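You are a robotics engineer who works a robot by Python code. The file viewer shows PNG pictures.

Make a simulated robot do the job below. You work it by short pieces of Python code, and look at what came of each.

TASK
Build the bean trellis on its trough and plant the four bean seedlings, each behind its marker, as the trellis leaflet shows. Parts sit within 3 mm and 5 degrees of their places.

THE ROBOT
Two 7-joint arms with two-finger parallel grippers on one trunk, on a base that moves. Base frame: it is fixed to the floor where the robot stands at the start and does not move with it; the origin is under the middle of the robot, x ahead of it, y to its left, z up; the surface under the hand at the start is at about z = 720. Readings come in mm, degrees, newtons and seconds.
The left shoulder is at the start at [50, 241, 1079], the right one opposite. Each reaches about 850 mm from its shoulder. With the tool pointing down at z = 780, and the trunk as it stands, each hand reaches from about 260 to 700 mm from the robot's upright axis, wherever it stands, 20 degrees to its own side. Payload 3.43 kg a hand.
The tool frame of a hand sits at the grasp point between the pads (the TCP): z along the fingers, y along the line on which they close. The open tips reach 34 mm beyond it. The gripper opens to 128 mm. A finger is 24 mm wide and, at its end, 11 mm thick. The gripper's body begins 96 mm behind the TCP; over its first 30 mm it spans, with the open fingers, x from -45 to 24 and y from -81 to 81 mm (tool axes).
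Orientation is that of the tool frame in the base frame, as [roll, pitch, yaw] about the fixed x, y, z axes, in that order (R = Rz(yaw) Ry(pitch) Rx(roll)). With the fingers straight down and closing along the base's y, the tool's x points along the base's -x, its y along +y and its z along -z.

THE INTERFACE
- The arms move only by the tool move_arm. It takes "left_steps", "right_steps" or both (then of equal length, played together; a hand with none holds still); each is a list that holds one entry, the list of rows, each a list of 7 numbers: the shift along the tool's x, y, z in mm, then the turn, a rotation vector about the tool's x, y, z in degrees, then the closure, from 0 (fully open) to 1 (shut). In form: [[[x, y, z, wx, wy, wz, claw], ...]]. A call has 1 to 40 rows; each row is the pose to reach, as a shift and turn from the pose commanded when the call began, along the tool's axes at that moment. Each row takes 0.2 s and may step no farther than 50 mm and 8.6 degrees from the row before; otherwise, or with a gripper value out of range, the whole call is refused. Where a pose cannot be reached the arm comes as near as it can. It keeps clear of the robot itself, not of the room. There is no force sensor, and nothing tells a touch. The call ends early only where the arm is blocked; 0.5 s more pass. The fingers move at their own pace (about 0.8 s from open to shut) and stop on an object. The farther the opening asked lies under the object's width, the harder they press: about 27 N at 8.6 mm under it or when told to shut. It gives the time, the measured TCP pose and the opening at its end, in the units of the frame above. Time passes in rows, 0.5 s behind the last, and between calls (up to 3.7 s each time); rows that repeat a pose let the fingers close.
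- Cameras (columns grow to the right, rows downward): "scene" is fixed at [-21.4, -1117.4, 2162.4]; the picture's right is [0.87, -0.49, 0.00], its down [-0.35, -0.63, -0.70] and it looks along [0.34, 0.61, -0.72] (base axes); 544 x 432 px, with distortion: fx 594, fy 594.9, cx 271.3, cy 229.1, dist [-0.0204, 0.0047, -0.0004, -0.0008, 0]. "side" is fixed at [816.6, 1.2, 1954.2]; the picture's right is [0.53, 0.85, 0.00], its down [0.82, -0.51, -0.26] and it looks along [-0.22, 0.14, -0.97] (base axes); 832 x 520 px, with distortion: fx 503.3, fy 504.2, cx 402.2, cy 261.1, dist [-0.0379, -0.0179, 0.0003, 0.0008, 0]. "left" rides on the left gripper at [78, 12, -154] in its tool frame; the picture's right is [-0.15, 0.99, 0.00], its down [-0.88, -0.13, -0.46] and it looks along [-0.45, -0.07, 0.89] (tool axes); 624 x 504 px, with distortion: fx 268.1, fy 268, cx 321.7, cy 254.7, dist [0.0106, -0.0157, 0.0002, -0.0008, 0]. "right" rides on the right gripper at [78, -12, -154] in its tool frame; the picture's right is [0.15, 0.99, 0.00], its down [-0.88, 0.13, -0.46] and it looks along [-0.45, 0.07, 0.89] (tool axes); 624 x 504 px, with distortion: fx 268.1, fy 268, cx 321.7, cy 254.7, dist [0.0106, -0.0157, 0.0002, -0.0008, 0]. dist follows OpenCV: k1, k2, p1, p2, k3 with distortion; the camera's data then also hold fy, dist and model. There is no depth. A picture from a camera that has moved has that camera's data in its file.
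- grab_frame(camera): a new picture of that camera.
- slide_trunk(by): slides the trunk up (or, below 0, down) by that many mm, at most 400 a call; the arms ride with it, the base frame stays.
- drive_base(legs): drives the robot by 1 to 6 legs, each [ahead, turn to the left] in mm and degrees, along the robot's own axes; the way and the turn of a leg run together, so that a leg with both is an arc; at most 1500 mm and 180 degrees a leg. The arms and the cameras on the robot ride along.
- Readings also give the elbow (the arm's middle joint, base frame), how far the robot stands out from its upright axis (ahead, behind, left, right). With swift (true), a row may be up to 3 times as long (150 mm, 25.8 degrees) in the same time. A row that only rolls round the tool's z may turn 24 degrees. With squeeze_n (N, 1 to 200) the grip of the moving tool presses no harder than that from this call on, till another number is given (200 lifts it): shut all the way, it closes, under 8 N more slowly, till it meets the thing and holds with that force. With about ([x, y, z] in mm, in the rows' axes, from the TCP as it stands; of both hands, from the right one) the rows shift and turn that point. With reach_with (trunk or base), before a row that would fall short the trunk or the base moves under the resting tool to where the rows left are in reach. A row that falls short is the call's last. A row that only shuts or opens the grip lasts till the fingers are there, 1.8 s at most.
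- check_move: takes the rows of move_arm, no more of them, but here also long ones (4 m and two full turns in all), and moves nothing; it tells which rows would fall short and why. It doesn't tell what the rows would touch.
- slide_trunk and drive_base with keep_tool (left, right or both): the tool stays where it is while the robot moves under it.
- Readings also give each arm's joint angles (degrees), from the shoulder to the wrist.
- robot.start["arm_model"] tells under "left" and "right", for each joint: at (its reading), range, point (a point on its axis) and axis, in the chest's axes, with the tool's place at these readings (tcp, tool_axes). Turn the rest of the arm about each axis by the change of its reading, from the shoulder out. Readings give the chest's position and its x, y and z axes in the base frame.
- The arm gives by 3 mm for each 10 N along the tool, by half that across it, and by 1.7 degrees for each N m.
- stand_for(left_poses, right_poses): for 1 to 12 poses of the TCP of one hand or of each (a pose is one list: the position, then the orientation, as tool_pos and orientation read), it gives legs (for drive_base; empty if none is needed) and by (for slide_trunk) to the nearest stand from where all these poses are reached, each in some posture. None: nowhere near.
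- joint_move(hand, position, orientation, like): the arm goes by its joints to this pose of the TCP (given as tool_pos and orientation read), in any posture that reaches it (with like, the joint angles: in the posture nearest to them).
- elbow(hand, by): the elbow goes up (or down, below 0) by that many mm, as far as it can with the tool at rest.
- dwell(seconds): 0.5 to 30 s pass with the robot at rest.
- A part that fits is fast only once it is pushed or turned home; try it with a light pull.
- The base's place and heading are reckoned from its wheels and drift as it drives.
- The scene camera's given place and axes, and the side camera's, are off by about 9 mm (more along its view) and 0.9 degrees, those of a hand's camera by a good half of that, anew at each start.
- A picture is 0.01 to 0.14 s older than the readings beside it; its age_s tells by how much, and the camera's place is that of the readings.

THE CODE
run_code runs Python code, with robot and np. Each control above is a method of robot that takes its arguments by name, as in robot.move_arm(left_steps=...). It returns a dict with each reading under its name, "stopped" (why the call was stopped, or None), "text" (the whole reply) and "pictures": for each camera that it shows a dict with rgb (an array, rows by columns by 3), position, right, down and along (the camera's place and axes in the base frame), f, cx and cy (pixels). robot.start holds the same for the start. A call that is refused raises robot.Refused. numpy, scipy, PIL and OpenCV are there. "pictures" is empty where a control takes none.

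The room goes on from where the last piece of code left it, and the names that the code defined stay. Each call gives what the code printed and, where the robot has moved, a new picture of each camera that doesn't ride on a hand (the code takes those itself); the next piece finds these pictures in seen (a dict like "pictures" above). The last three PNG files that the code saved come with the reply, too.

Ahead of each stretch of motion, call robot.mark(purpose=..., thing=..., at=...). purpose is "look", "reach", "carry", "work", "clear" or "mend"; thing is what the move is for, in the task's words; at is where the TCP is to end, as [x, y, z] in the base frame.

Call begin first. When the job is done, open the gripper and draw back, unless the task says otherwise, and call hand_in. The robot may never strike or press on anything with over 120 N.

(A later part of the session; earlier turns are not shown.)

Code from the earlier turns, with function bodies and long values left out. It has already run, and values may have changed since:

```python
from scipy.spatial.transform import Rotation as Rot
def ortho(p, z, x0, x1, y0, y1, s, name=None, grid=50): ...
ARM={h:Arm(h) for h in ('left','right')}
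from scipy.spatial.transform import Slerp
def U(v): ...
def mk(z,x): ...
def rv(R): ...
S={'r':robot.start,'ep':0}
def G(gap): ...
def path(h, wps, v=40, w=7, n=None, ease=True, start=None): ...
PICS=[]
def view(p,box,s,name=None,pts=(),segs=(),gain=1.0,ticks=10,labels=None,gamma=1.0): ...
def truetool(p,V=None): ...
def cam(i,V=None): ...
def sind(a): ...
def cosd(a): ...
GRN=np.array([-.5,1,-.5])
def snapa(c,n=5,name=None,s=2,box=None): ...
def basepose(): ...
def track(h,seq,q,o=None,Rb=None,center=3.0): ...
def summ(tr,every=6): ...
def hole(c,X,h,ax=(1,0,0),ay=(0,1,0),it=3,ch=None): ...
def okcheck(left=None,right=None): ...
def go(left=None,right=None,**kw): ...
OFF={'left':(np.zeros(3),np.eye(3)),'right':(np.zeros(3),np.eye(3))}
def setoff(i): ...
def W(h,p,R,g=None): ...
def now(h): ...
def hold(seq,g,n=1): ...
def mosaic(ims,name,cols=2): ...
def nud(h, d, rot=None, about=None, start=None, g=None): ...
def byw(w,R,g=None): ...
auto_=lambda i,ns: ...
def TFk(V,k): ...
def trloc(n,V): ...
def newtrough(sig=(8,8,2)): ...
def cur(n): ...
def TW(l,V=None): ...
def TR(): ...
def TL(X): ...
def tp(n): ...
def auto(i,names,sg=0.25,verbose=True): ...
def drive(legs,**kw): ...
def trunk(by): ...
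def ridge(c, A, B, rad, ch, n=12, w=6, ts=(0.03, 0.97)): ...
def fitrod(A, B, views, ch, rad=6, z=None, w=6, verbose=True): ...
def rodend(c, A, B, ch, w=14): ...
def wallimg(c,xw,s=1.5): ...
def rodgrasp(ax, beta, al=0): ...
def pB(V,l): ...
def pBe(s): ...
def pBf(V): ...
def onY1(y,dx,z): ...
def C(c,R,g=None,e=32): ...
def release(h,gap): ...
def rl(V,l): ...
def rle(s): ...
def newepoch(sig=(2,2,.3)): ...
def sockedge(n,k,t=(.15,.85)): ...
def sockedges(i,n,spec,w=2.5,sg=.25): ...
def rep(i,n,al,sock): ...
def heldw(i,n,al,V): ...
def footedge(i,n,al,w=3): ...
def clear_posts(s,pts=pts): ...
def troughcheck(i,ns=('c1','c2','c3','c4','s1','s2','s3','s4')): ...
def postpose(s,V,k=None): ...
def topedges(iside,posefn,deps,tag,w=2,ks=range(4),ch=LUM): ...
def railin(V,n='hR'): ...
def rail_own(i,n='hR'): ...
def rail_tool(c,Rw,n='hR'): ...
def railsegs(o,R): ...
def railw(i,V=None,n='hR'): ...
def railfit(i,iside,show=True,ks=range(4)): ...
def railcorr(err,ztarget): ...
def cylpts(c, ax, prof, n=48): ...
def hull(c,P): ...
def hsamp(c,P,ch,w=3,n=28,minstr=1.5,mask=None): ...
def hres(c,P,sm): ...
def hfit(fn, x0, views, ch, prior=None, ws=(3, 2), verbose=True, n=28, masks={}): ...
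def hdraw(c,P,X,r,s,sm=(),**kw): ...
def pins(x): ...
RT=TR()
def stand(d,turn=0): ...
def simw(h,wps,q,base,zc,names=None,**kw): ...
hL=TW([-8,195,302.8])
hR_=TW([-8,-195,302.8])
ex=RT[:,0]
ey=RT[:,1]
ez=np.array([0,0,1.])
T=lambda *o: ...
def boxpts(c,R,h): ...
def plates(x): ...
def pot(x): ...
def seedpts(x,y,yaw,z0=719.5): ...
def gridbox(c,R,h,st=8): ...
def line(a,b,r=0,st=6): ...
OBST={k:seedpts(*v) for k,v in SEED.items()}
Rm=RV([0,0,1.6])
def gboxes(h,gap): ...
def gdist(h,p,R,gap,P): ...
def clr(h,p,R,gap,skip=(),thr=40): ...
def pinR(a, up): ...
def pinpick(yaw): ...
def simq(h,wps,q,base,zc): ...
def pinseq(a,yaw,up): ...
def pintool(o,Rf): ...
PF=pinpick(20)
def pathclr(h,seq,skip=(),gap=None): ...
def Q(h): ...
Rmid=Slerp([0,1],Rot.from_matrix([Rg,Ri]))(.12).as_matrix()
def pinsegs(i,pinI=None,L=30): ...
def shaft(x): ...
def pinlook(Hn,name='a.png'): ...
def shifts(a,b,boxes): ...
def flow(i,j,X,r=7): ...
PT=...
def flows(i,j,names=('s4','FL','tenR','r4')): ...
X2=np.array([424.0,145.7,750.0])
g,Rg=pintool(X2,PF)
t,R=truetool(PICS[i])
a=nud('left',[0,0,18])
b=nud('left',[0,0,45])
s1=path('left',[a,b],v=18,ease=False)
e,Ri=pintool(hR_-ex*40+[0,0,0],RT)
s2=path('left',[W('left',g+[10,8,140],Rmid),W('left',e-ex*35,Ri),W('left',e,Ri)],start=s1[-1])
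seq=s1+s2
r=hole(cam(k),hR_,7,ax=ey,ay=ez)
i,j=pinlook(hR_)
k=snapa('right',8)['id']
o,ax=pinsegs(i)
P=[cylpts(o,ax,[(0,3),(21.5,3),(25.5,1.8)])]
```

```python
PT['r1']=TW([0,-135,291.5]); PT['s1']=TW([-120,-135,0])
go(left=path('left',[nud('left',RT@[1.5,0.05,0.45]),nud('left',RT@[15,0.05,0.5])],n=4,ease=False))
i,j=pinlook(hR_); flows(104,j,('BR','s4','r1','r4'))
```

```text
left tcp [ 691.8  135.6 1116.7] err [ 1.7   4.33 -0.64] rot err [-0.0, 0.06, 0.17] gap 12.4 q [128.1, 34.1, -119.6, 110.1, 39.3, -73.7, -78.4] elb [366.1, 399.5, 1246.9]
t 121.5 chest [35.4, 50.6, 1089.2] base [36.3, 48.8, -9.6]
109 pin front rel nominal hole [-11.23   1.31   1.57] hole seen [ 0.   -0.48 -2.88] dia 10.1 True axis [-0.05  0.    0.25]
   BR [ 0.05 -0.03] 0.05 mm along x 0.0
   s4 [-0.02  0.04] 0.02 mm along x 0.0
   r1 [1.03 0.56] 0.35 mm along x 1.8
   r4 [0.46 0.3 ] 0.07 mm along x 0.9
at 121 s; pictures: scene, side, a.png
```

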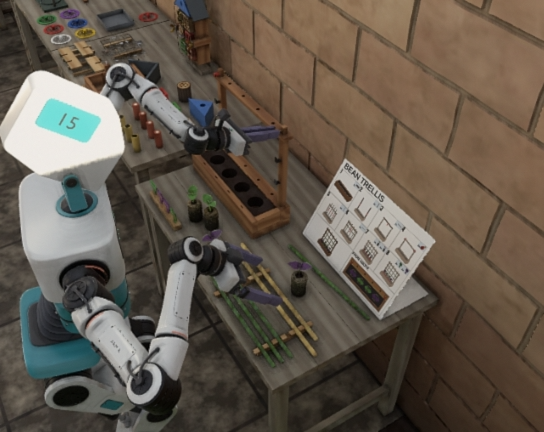

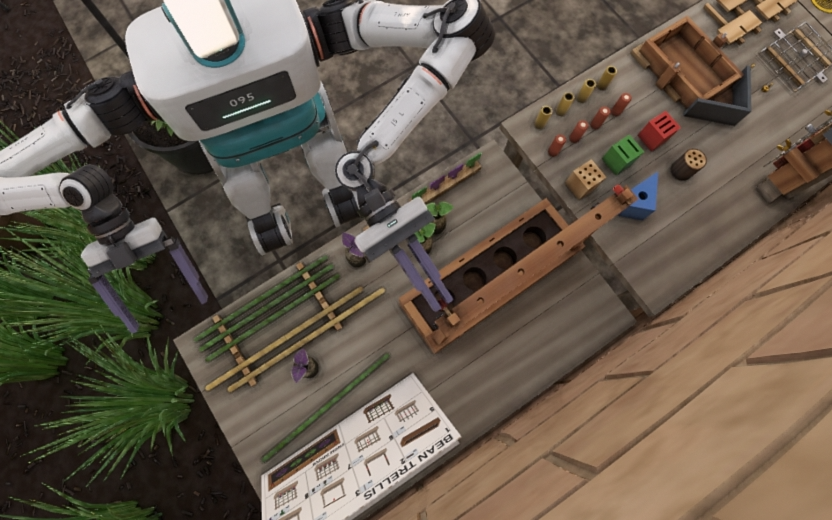

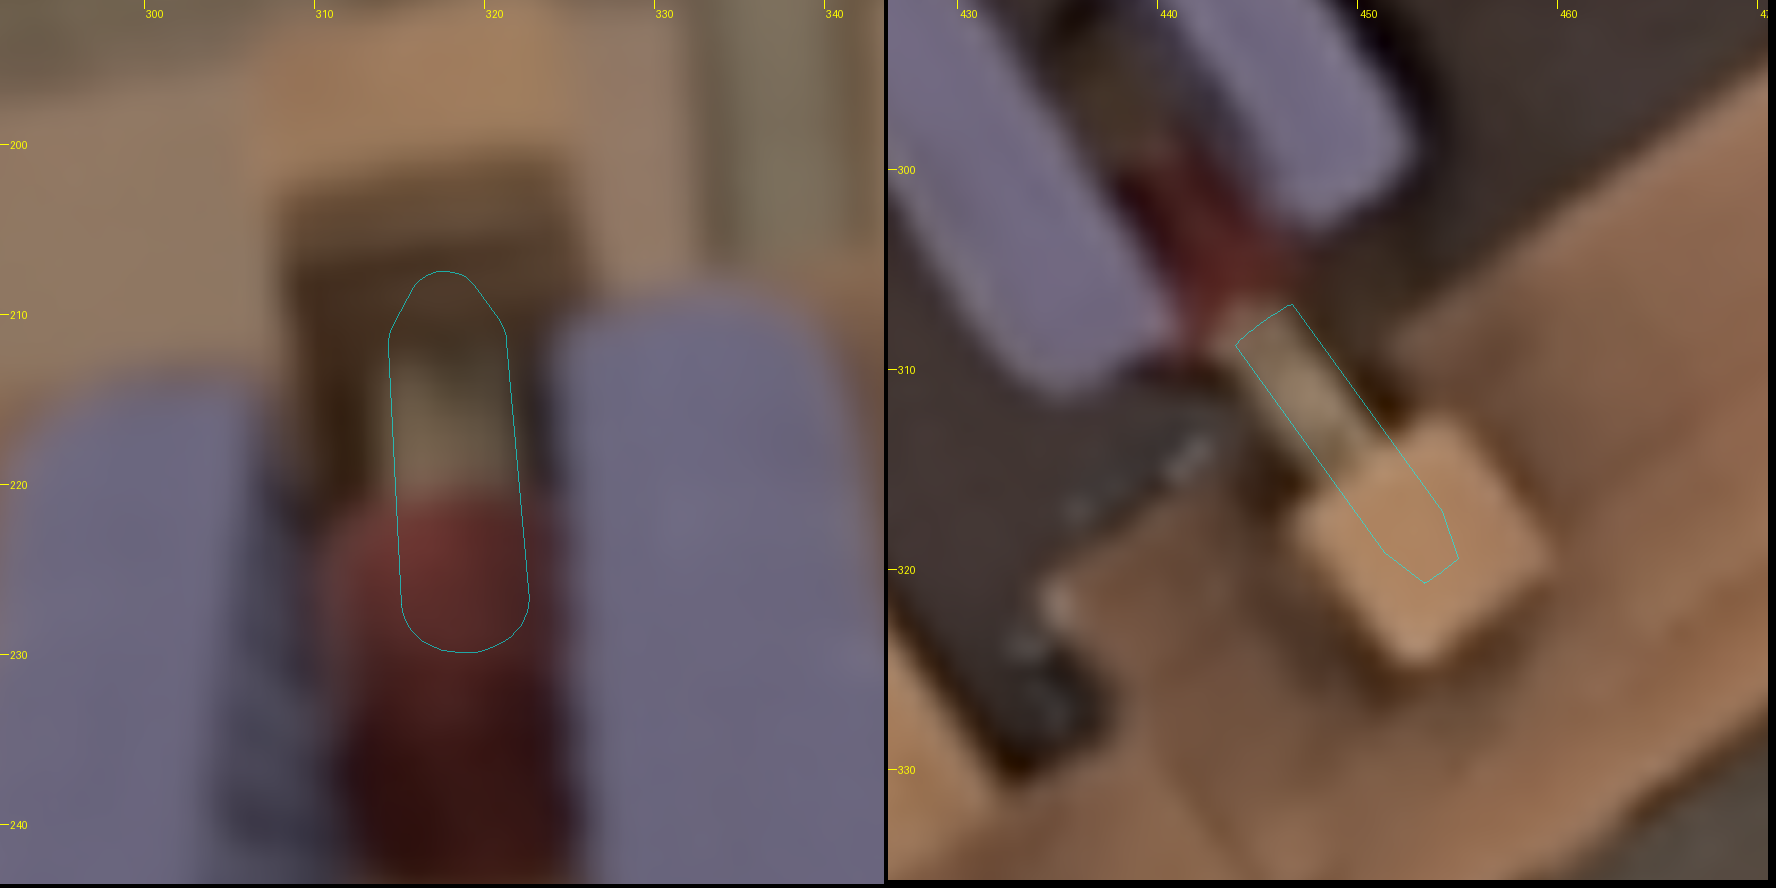

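```python
robot.mark(purpose='work',thing='red pin',at=(pintool(hR_,RT)[0]+ex*4).tolist())
go(left=path('left',[nud('left',RT@[3,-.3,-.5]),nud('left',RT@[15.9,-.5,-.7])],n=5))
i,j=pinlook(hR_,'b.png'); flows(104,j,('BR','s4','r1','r4'))
mosaic([view(cam(k),(302,195,336,255),12,gamma=.6) for k in (96,106,i)],'a.png',4)
```

```text
left tcp [ 706.6  134.1 1115.7] err [ 0.59  2.61 -0.94] rot err [0.03, -0.04, 0.07] gap 12.4 q [126.9, 33.5, -119.7, 106.7, 38.8, -71.5, -79.5] elb [368.4, 396.5, 1240.1]
t 122.6 chest [35.5, 50.7, 1089.2] base [36.4, 48.8, -9.6]
111 pin front rel nominal hole [3.91 0.08 0.9 ] hole seen [ 0.    2.55 -7.22] dia 11.4 True axis [-0.06 -0.04  0.22]
   BR [ 0.07 -0.03] 0.05 mm along x 0.0
   s4 [-0.03  0.04] 0.03 mm along x 0.0
   r1 [0.73 0.35] 0.27 mm along x 1.2
   r4 [0.36 0.23] 0.05 mm along x 0.7
at 123 s; pictures: scene, side, b.png, a.png
```

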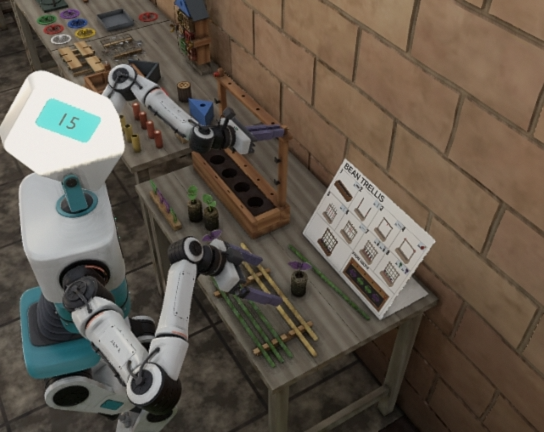

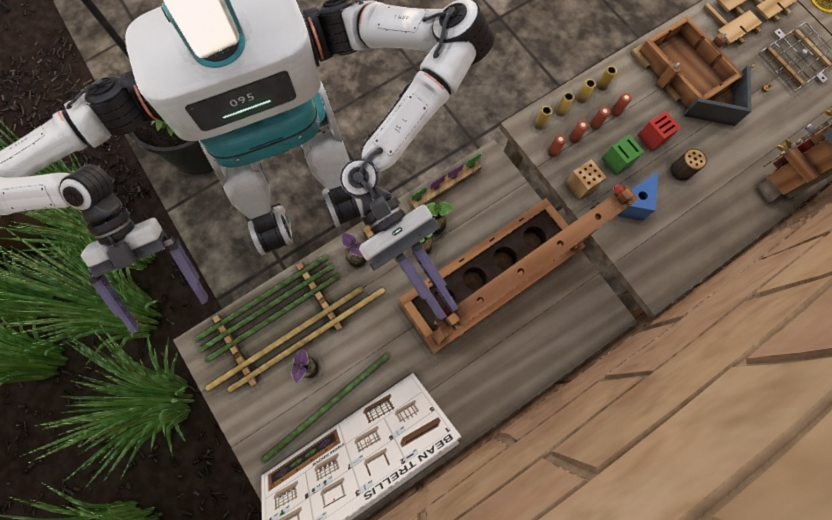

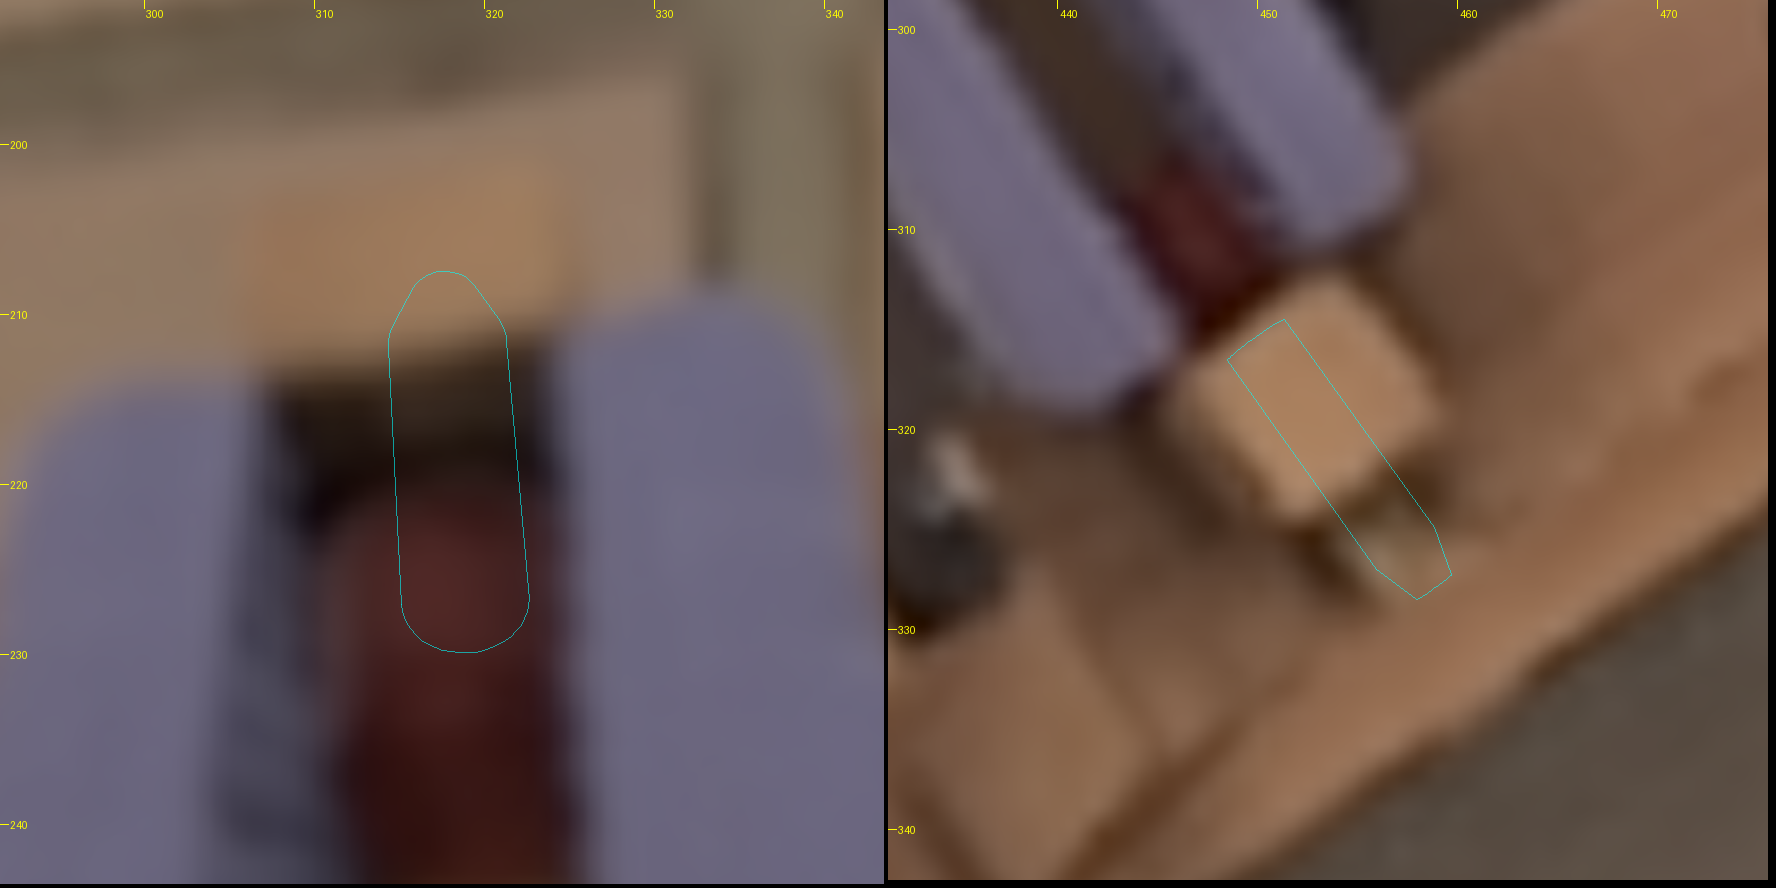

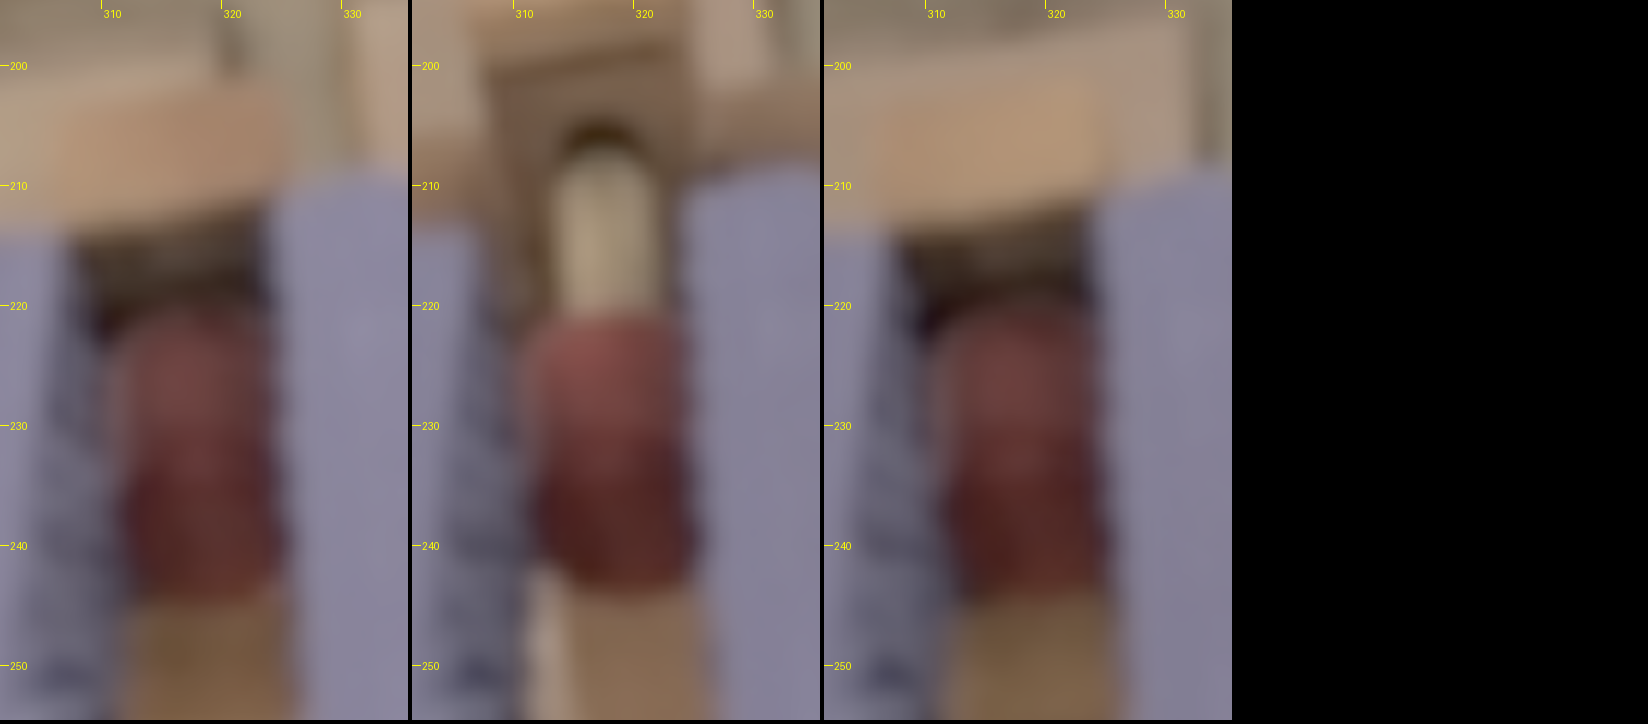

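```python
a=nud('left',RT@[1.0,0,0]); 
go(left=[a]+path('left',[nud('left',RT@[-4.0,0,-.3])],n=3,start=a))
i,j=pinlook(hR_,'b.png'); flows(104,j,('BR','s4','r4'))
mosaic([view(cam(k),(302,195,336,255),12,gamma=.6) for k in (98,111,i)],'a.png',4)
```

```text
left tcp [ 702.1  135.1 1115.5] err [ 0.09  3.79 -0.84] rot err [0.0, -0.04, 0.17] gap 12.4 q [127.0, 33.8, -119.6, 107.6, 38.8, -72.1, -79.2] elb [366.0, 397.2, 1240.8]
t 123.6 chest [35.4, 50.6, 1089.2] base [36.4, 48.8, -9.6]
113 pin front rel nominal hole [0.14 0.86 0.46] hole seen [-0.    2.06 -0.45] dia 11.3 True axis [-0.07 -0.03  0.27]
   BR [-0.05 -0.02] 0.05 mm along x -0.1
   s4 [-0.02  0.03] 0.02 mm along x 0.0
   r4 [ 0.1  -0.01] 0.04 mm along x 0.1
at 124 s; pictures: scene, side, b.png, a.png
```

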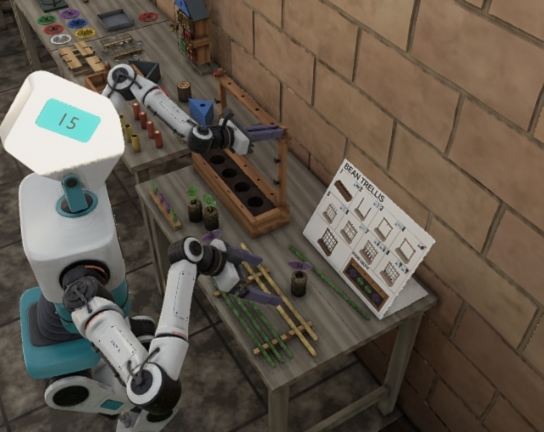

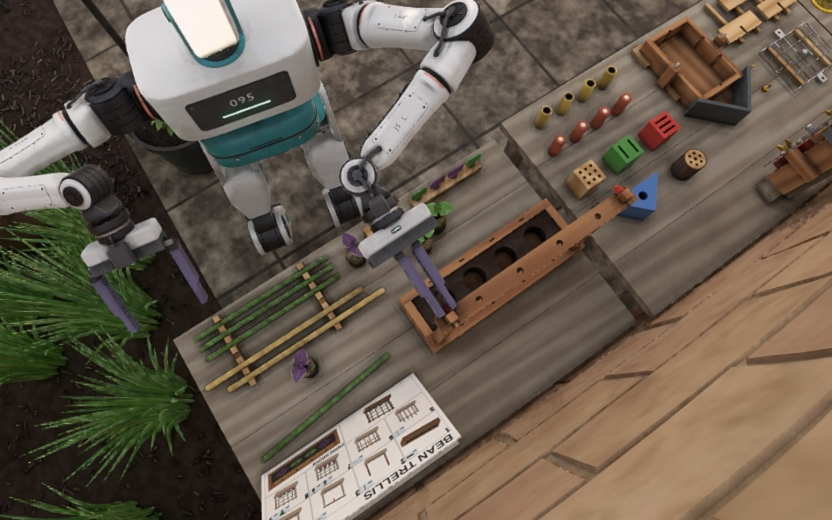

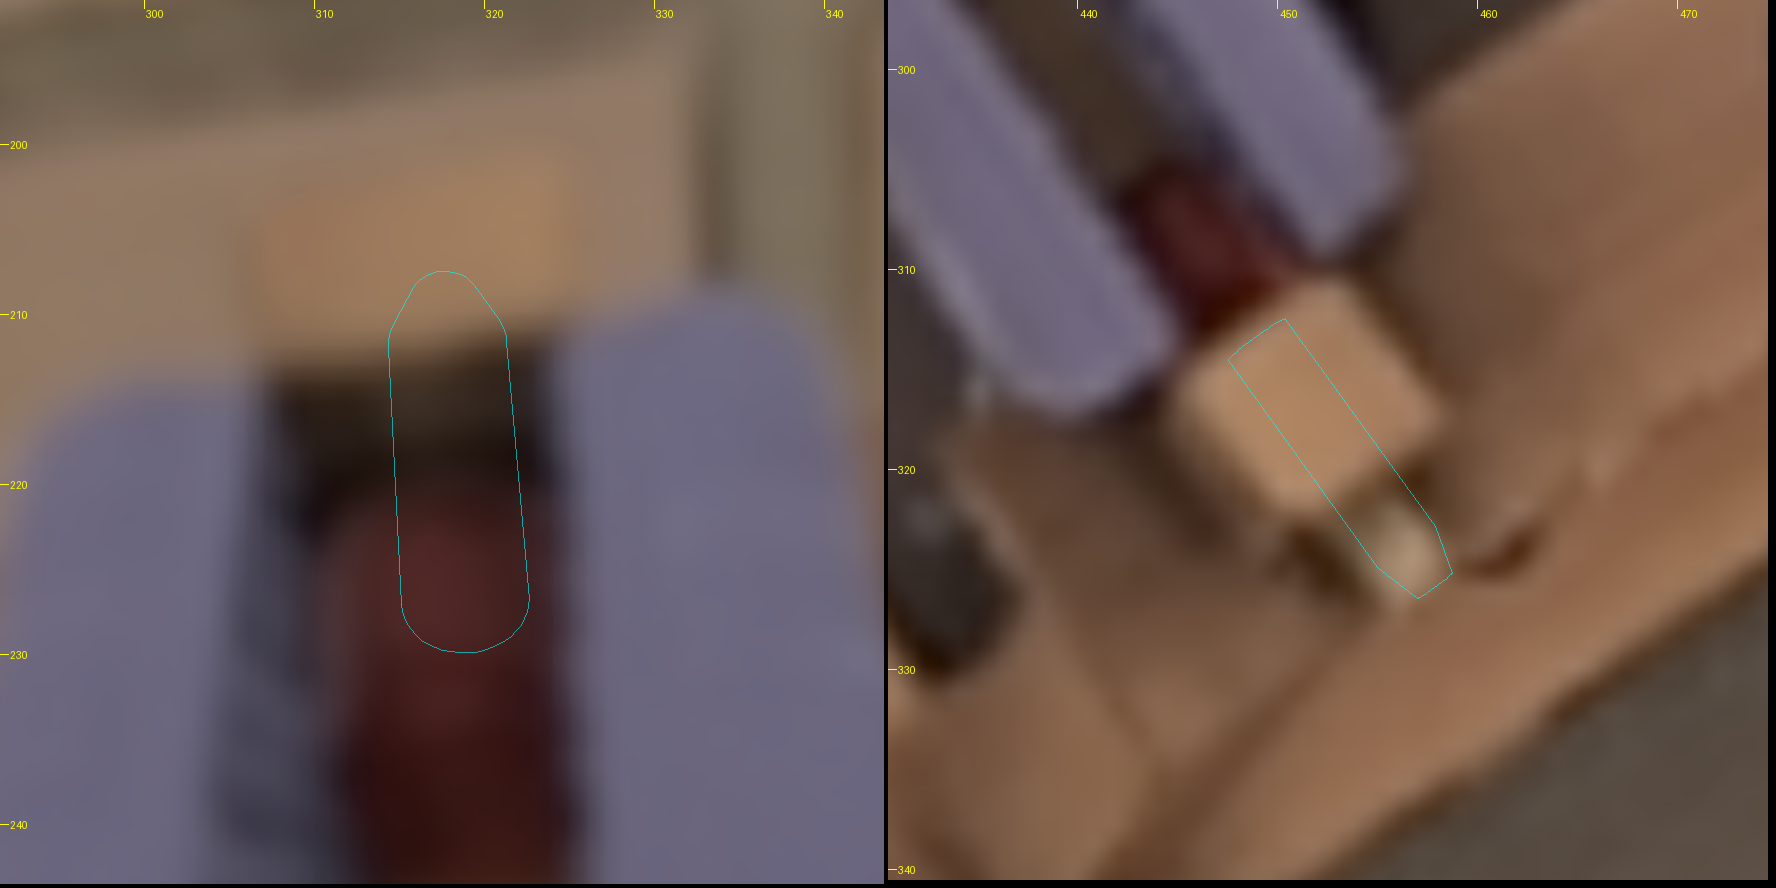

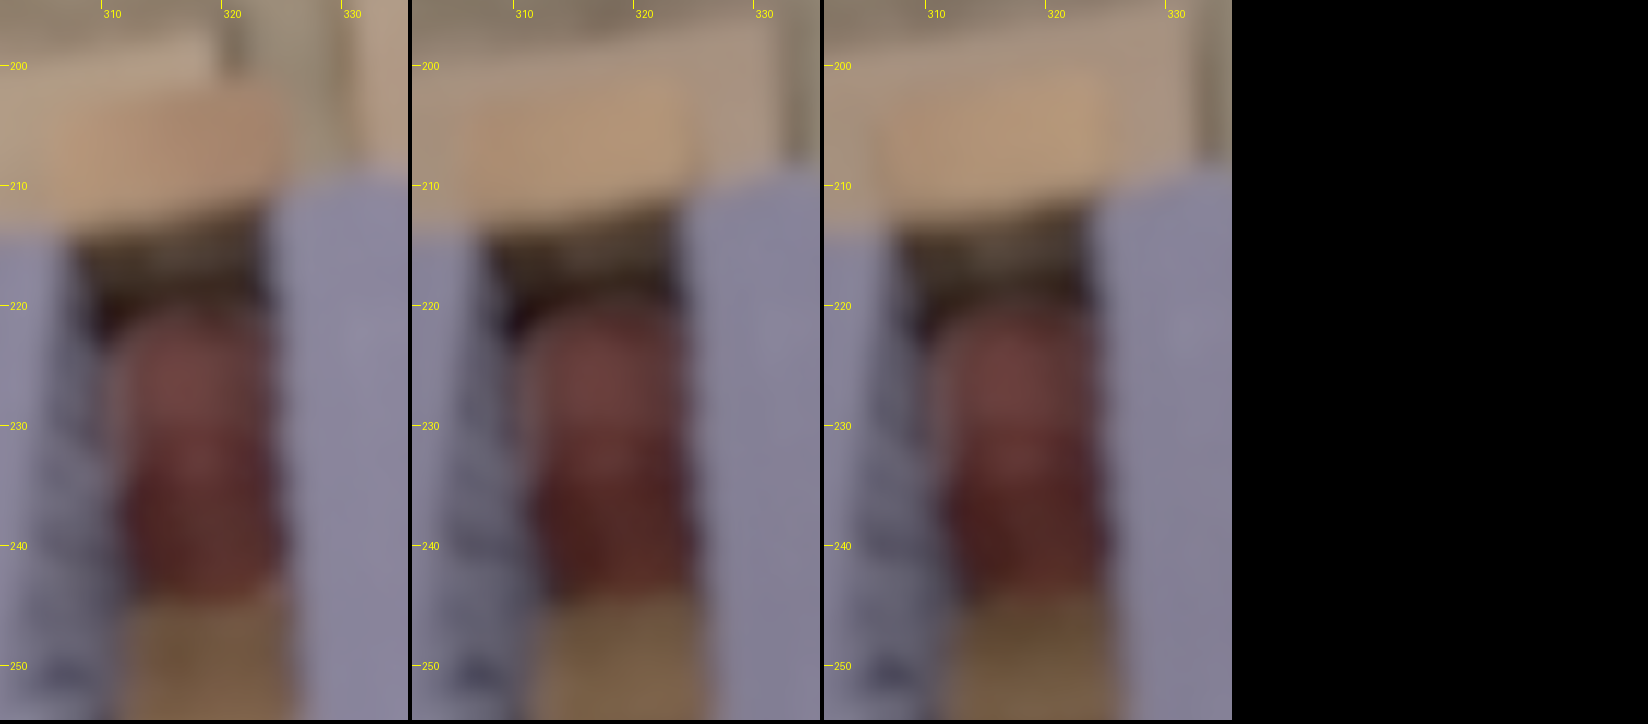

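```python
robot.mark(purpose='clear',thing='red pin',at=(now('left')[0]-ex*35).tolist())
release('left',28)
iR=snapa('right',8)['id']; iS=snapa('side',8)['id']; iC=snapa('scene',8)['id']; print(iR,iS,iC)
ims=[view(cam(82),(535,160,605,260),6,gamma=.7),view(cam(100),(455,135,525,235),6,gamma=.7),view(cam(iR),(280,0,350,100),6,gamma=.7),view(cam(3),(300,140,370,240),6,gamma=.7),
view(cam(4),(150,135,220,175),6,gamma=.7),view(cam(4),(345,145,415,185),6,gamma=.7),view(cam(3),(80,110,150,210),6,gamma=.7),view(cam(16),(385,40,470,125),5,gamma=.7)]
mosaic(ims,'a.png',4)
ortho(cam(iS),738,380,820,-420,120,2.5,'b.png')
```

```text
gap 27.7 t 124.4
115 116 117
at 124 s; pictures: scene, side, a.png, b.png
```

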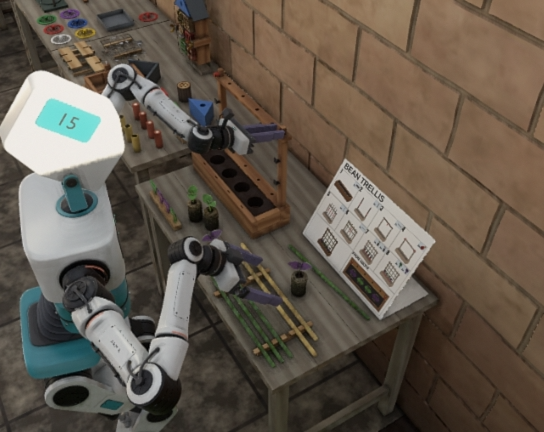

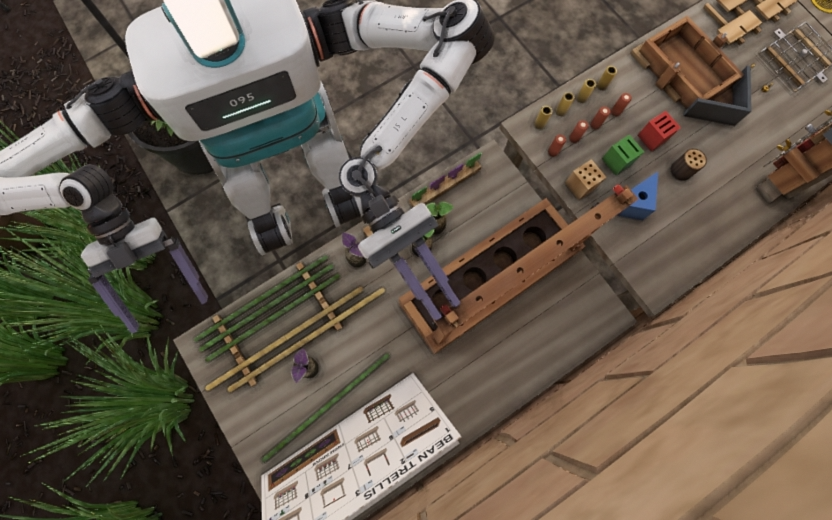

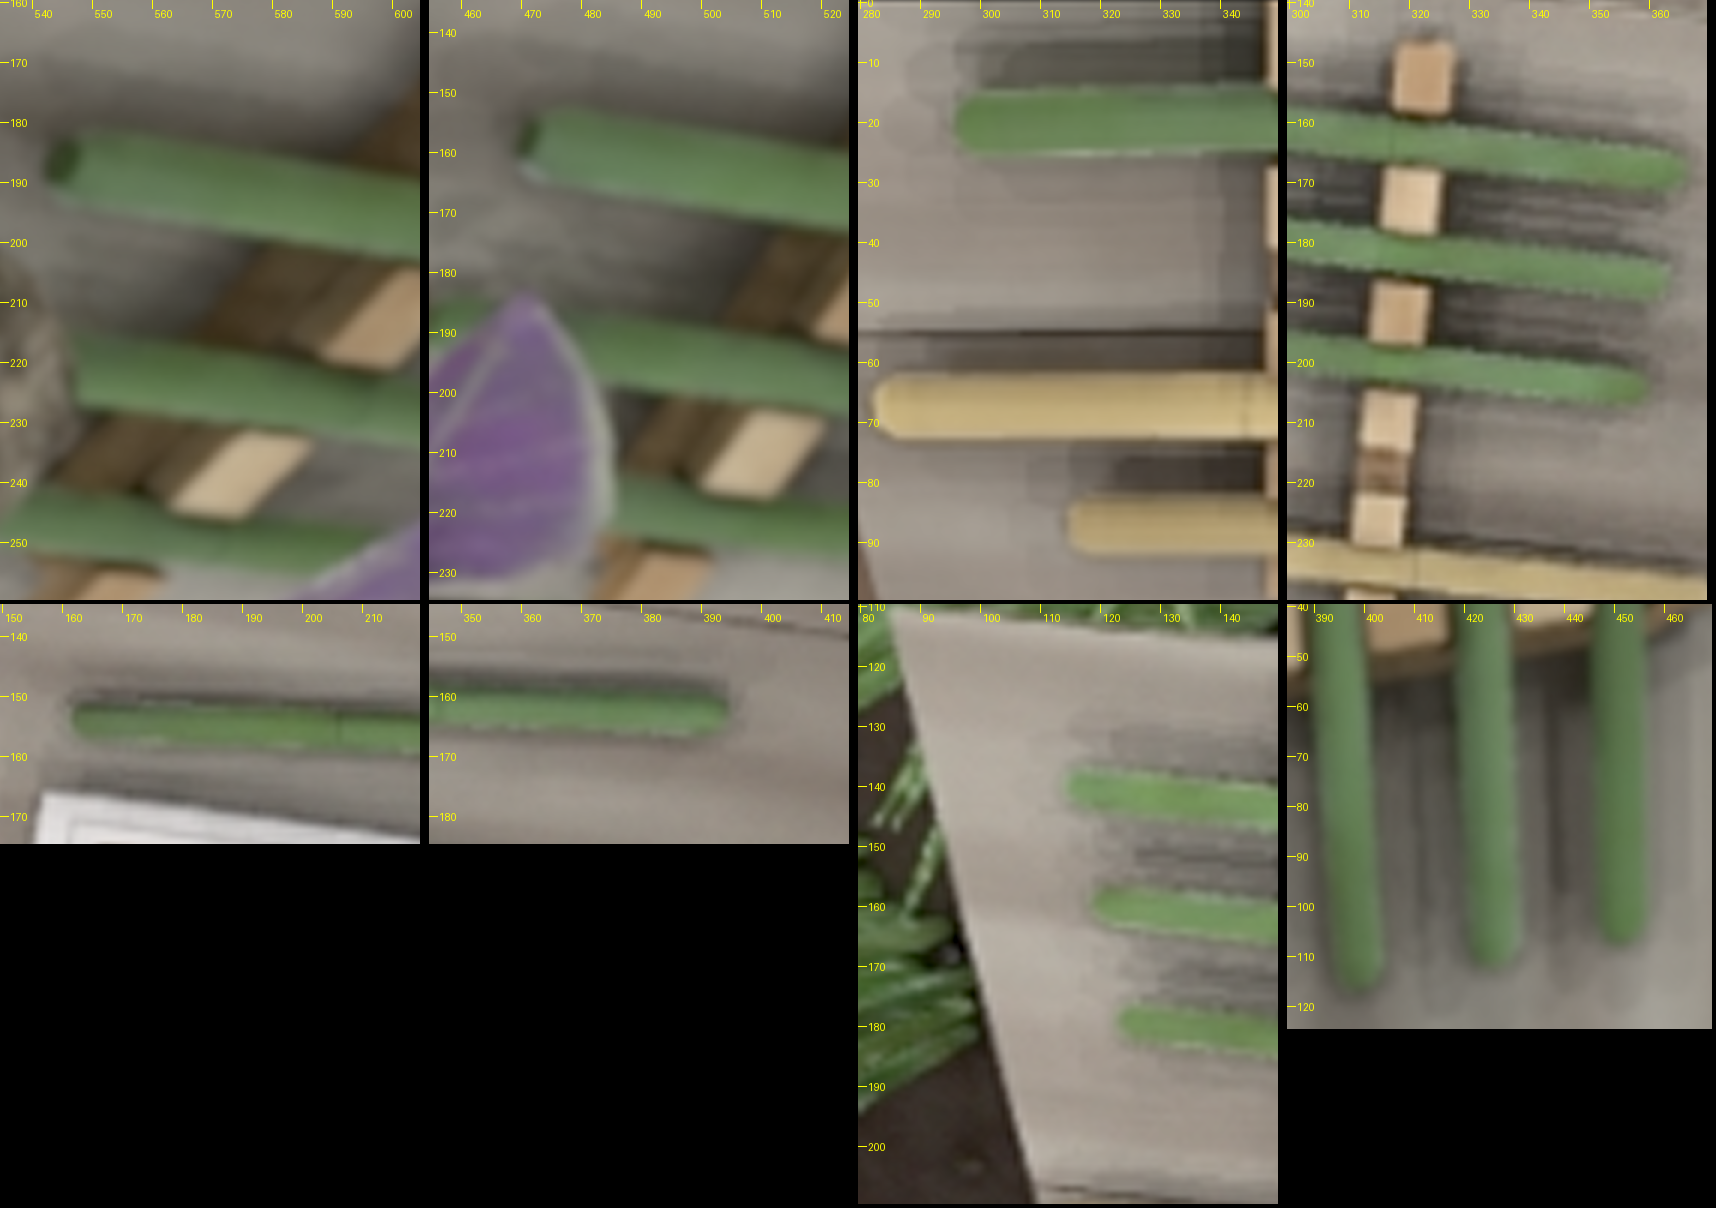

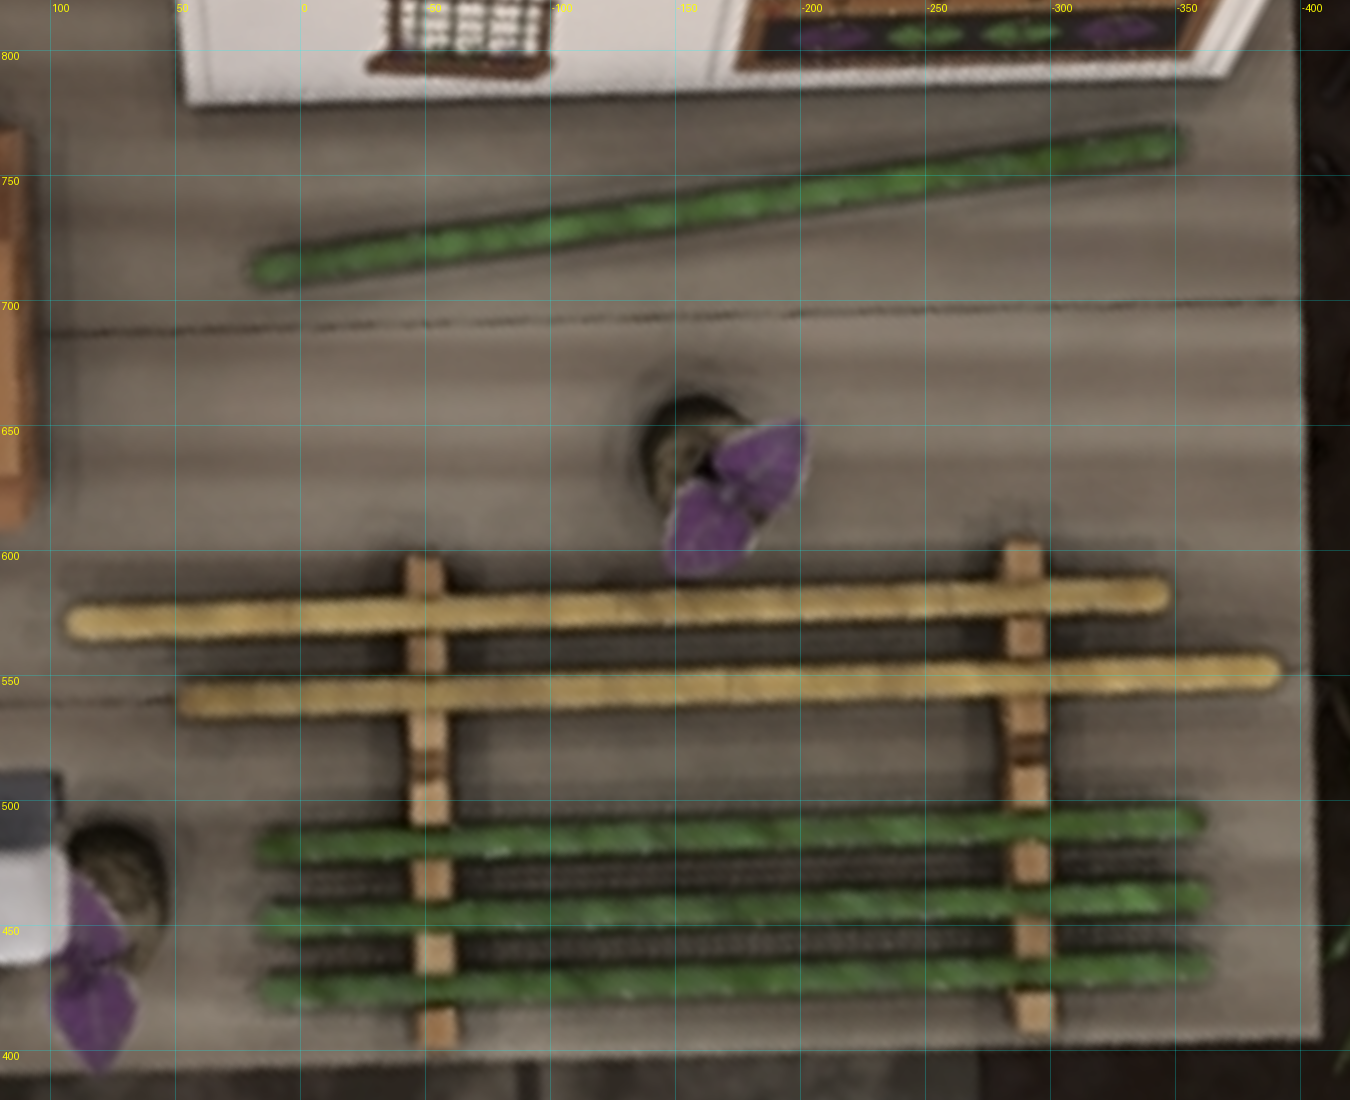

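```python
GC={}
ini={'a':([482,17,738],[491,-361,738]),'b':([452,16,738],[461,-362,738]),'c':([423,15,738],[432,-363,738]),'d':([713,21,725.3],[763,-353,725.3])}
vw={'a':[(116,(.03,.97)),(3,(.03,.97)),(100,(.02,.3)),(16,(.02,.25)),(117,(.03,.97)),(115,(.4,.97))],'b':[(116,(.03,.97)),(3,(.03,.97)),(100,(.1,.35)),(16,(.02,.25)),(117,(.03,.97))],'c':[(116,(.03,.97)),(3,(.03,.97)),(100,(.12,.4)),(16,(.02,.25)),(76,(.2,.97))],'d':[(116,(.03,.97)),(4,(.03,.97)),(115,(.03,.97)),(117,(.03,.97))]}
for k in ini:
    print(k); A,B=fitrod(*ini[k],vw[k],GRN,rad=5.8,w=4)
    cs=[116,3,16] if k!='d' else [116,4,115]
    Es=np.array([rodend(cam(i),A,B,GRN) for i in cs]); Fs=np.array([rodend(cam(i),B,A,GRN) for i in cs[:2]]); print(Es[:,1],Fs[:,1])
    GC[k]=(np.median(Es,0),Fs.mean(0)); print(GC[k],np.linalg.norm(GC[k][0]-GC[k][1]),U(GC[k][0]-GC[k][1]))
A=ARM['left']; p,R,pts_,axs=A.fk(np.array([0,0,0,2,0,0,0.]),True); print(pts_, np.linalg.norm(pts_[5]-pts_[1]),np.linalg.norm(p-pts_[5]))
o,Rb=basepose(); print('shoulder',o+Rb@pts_[1])
```

```text
a
   view 116 12 res 0.28 dia 10.3
   view 3 12 res 0.38 dia 9.4
   view 100 12 res 0.89 dia 9.8
   view 16 12 res 0.98 dia 9.9
   view 117 8 res 0.42 dia 10.5
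   view 115 12 res 0.39 dia 9.6
[17.48 17.23 16.73] [-359.   -361.24]
(array([481.26,  17.23, 736.16]), array([ 491.21, -360.12,  740.89])) 377.51240040459123 [-0.03  1.   -0.01]
b
   view 116 12 res 0.25 dia 10.1
   view 3 12 res 0.14 dia 9.6
   view 100 12 res 1.01 dia 9.6
   view 16 12 res 0.65 dia 9.9
   view 117 9 res 0.17 dia 10.5
[16.22 16.72 16.22] [-363.73 -364.98]
(array([450.57,  16.22, 736.6 ]), array([ 461.94, -364.35,  736.08])) 380.739581239443 [-0.03  1.    0.  ]
c
   view 116 12 res 0.33 dia 10.1
   view 3 12 res 0.11 dia 9.7
   view 100 11 res 0.90 dia 9.5
   view 16 12 res 0.66 dia 9.6
   view 76 3 res 0.21 dia 10.6
[14.99 15.24 15.24] [-363.96 -367.2 ]
(array([422.47,  15.24, 737.45]), array([ 433.9 , -365.58,  734.68])) 380.9992798658863 [-0.03  1.    0.01]
d
   view 116 12 res 0.11 dia 9.7
   view 4 11 res 0.99 dia 9.1
   view 115 10 res 0.39 dia 8.1
   view 117 12 res 0.28 dia 10.7
[19.35 18.61 18.86] [-355.84 -357.32]
(array([710.19,  18.86, 726.53]), array([ 762.64, -356.58,  727.12])) 379.08456621835956 [-0.14  0.99 -0.  ]
[[  50.    176.7     0.  ]
 [  50.    241.1     0.  ]
 [  50.03  241.07  -92.99]
 [  70.01  241.1  -310.05]
 [  53.42  241.11 -406.68]
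 [  60.54  241.15 -610.61]
 [  62.45  241.15 -665.58]] 610.702307894746 235.99999996010422
shoulder [ 125.8   279.63 1089.2 ]
at 124 s; pictures: none, as the robot has not moved
```

```python
for k in ini:
    A,B=fitrod(*ini[k],vw[k],GRN,rad=5.0,w=4,z=None,verbose=True); print(k,A,B)
    ax=U(A-B); A=A+ax*((GC[k][0]-A)@ax); GC[k]=(A,A-380*ax)
print(GC)
def caneR(al): return mk([-sind(al),0,cosd(al)],[cosd(al),0,sind(al)])   # tool axes in the cane frame (x toward the top end, z away from the wrist)
def canetool(top,F,al,s=14,e=24): R=F@caneR(al); return top-F[:,0]*s-e*R[:,2],R
def lying(A,B,beta=0):
    ax=U(A-B); side=np.cross(ax,ez); return mk(-ez*cosd(beta)+side*sind(beta)-ax*((-ez*cosd(beta)+side*sind(beta))@ax),ax)
def upright(yaw): return RT@mk([cosd(yaw),sind(yaw),0],ez)
HY=[-135,-45,45,135]
qn=Q('left'); base=(*S['r']['chest position'][:2],-9.6)
for al in (0,12):
  for yaw in (-30,-10,15):
    for k,hh in (('a',0),('c',2)):
        F=lying(*GC[k]); g,R=canetool(GC[k][0],F,al); Fu=upright(yaw); top=TW([0,HY[hh],291.5+385]); 
        w=[(g+[0,0,120],R),(g,R),(g+[0,0,60],R),canetool(np.array([520,90,1250.]),Fu,al),canetool(top-ex*60,Fu,al),canetool(top,Fu,al),canetool(top-ez*347,Fu,al)]
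        r=simq('left',w,[100,40,-112,105,105,-75,-20],base,1089); print(al,yaw,k,hh,'err %.1f marg %.0f q6min %.0f travel %.0f q2max %.0f'%r[:5],r[5].round())
```

```text
view 116 12 res 0.28 dia 10.2
   view 3 12 res 0.37 dia 9.4
   view 100 12 res 0.92 dia 9.8
   view 16 12 res 0.99 dia 9.8
   view 117 8 res 0.42 dia 10.5
   view 115 12 res 0.40 dia 9.5
a [481.28  16.98 736.13] [ 491.23 -360.99  740.8 ]
   view 116 12 res 0.25 dia 10.1
   view 3 12 res 0.14 dia 9.5
   view 100 12 res 1.00 dia 9.6
   view 16 12 res 0.63 dia 9.9
   view 117 9 res 0.17 dia 10.5
b [450.6   15.97 736.53] [ 461.86 -361.98  736.11]
   view 116 12 res 0.34 dia 10.1
   view 3 12 res 0.11 dia 9.6
   view 100 11 res 0.91 dia 9.4
   view 16 12 res 0.58 dia 9.6
   view 76 3 res 0.21 dia 10.6
c [422.48  14.99 737.43] [ 433.83 -362.96  734.66]
   view 116 12 res 0.11 dia 9.7
   view 4 11 res 1.09 dia 9.1
   view 115 10 res 0.39 dia 8.1
   view 117 12 res 0.28 dia 10.7
d [709.94  20.59 726.53] [ 762.15 -353.11  727.12]
{'a': (array([481.28,  17.23, 736.12]), array([ 491.27, -362.61,  740.82])), 'b': (array([450.59,  16.22, 736.53]), array([ 461.91, -363.61,  736.1 ])), 'c': (array([422.47,  15.24, 737.43]), array([ 433.88, -364.58,  734.65])), 'd': (array([710.19,  18.86, 726.53]), array([ 762.77, -357.49,  727.12]))}
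0 -30 a 0 err 7.3 marg 2 q6min 23 travel 235 q2max 67 [  82.   67.  -76.  108.   17.  -23. -110.]
0 -30 c 2 err 45.7 marg 2 q6min 3 travel 274 q2max 83 [ 143.   83. -144.   95.   12.    9.  -97.]
0 -10 a 0 err 0.0 marg 6 q6min 57 travel 182 q2max 57 [ 86.  57. -80. 114.   5. -59. -98.]
0 -10 c 2 err 0.2 marg 6 q6min 29 travel 252 q2max 84 [ 91.  84. -86. 111.  10. -29. -99.]
0 15 a 0 err 0.2 marg 11 q6min 74 travel 161 q2max 36 [ 105.   36. -103.  104.   11.  -93.  -83.]
0 15 c 2 err 0.2 marg 10 q6min 65 travel 197 q2max 68 [ 103.   68. -101.  114.    5.  -73.  -89.]
12 -30 a 0 err 18.1 marg 2 q6min 30 travel 213 q2max 65 [ 102.   65.  -90.  105.   51.  -30. -133.]
12 -30 c 2 err 61.5 marg 2 q6min 16 travel 201 q2max 81 [ 151.   80. -145.   99.   89.  -16. -170.]
12 -10 a 0 err 0.0 marg 14 q6min 63 travel 197 q2max 55 [  90.   55.  -76.  111.   27.  -63. -112.]
12 -10 c 2 err 4.3 marg 2 q6min 37 travel 241 q2max 81 [ 108.   81.  -95.  108.   45.  -37. -128.]
12 15 a 0 err 0.2 marg 13 q6min 66 travel 191 q2max 37 [ 113.   35. -105.  101.   30.  -89.  -85.]
12 15 c 2 err 0.2 marg 14 q6min 68 travel 214 q2max 66 [  97.   66.  -84.  111.   23.  -75. -105.]
at 124 s; pictures: none, as the robot has not moved
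```

```python
for k in 'abc':
    A,B=fitrod(*ini[k],[v for v in vw[k] if v[0] not in(115,)],GRN,rad=5.0,w=4,z=736.5,verbose=False); ax=U(A-B); A=A+ax*((GC[k][0]-A)@ax); GC[k]=(A,A-380*ax); print(k,GC[k],ax.round(4).tolist())
for k,(A,B) in GC.items(): OBST['g'+k]=line(A,B,5)
Y2=(np.array([569.,92,737.5]),np.array([582.,-348,737.5])); OBST['y1']=line([539.8,48,737.5],[552.2,-391,737.5],5.5); OBST['y2']=line(*Y2,5.5)
OBST['rack']=np.r_[gridbox([500,-51.5,733],Rm,[99,8,14],5),gridbox([507,-291,733],Rm,[99,8,14],5)]
OBST['pinL']=line(hL-ex*17,hL,7); OBST['pinR']=line(hR_-ex*17,hR_,7)
AL=10
F=lying(*GC['a']); g,Rg=canetool(GC['a'][0],F,AL); print(g,clr('left',g,Rg,20))
setoff(113); OFF['left']=(np.array([0.5,3.5,-0.7]),np.eye(3))
s1=[nud('left',-ex*12),nud('left',-ex*38)]
Rm2=Slerp([0,1],Rot.from_matrix([Rg,now('left')[1]]))(.12).as_matrix()
s2=path('left',[W('left',g+[15,0,150],Rm2,G(22)),W('left',g+[0,0,38],Rg,G(20))],start=s1[-1])
seq=s1+s2; print(len(seq),pathclr('left',seq)); summ(track('left',seq,Q('left')),6)
robot.mark(purpose='reach',thing='green cane',at=g.tolist())
go(left=seq)
i=snapa('left',6,'a.png',2)['id']; print(i)
```

```text
a (array([480.96,  17.22, 736.45]), array([ 491.57, -362.63,  736.52])) [-0.0279, 0.9996, -0.0002]
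b (array([450.6 ,  16.22, 736.5 ]), array([ 461.85, -363.62,  736.49])) [-0.0296, 0.9996, 0.0]
c (array([422.28,  15.23, 736.54]), array([ 433.77, -364.59,  736.48])) [-0.0302, 0.9995, 0.0002]
[481.23   7.4  760.08] {'P1': (9.6, 5), 'ga': (5.0, 2), 'gb': (4.3, 0), 'gc': (32.7, 0), 'y1': (33.2, 2), 'rack': (33.7, 0)}
21 {'postR': (14.5, 2), 'rail': (10.9, 2), 'pinR': (6.9, 2), 'P1': (28.3, 1), 'ga': (23.1, 2), 'gb': (22.9, 0), 'rack': (39.0, 0)}
  max err 0.0 min margin 20 min elbow z 1083
      [ 126.   34. -117.  110.   39.  -75.  -79.] [ 370.  399. 1240.] 0.0
      [ 127.   18. -106.  103.   70.  -94.  -58.] [ 378.  313. 1267.] 0.0
      [ 125.   10. -108.   93.   99.  -87.  -30.] [ 386.  270. 1259.] 0.0
      [  99.   22. -101.   99.   94.  -74.   -6.] [ 430.  326. 1130.] 0.0
      [  89.   24. -100.   98.   89.  -70.   -4.] [ 431.  337. 1083.] 0.0
left tcp [480.2   7.5 796.7] err [-0.77  3.72 -2.08] rot err [0.21, 0.2, -0.28] gap 20.4 q [88.0, 24.7, -99.1, 98.5, 87.7, -70.7, -4.6] elb [428.0, 340.2, 1081.0]
t 129.1 chest [35.2, 50.5, 1092.0] base [36.3, 48.8, -9.6]
118
at 129 s; pictures: scene, side, a.png
```

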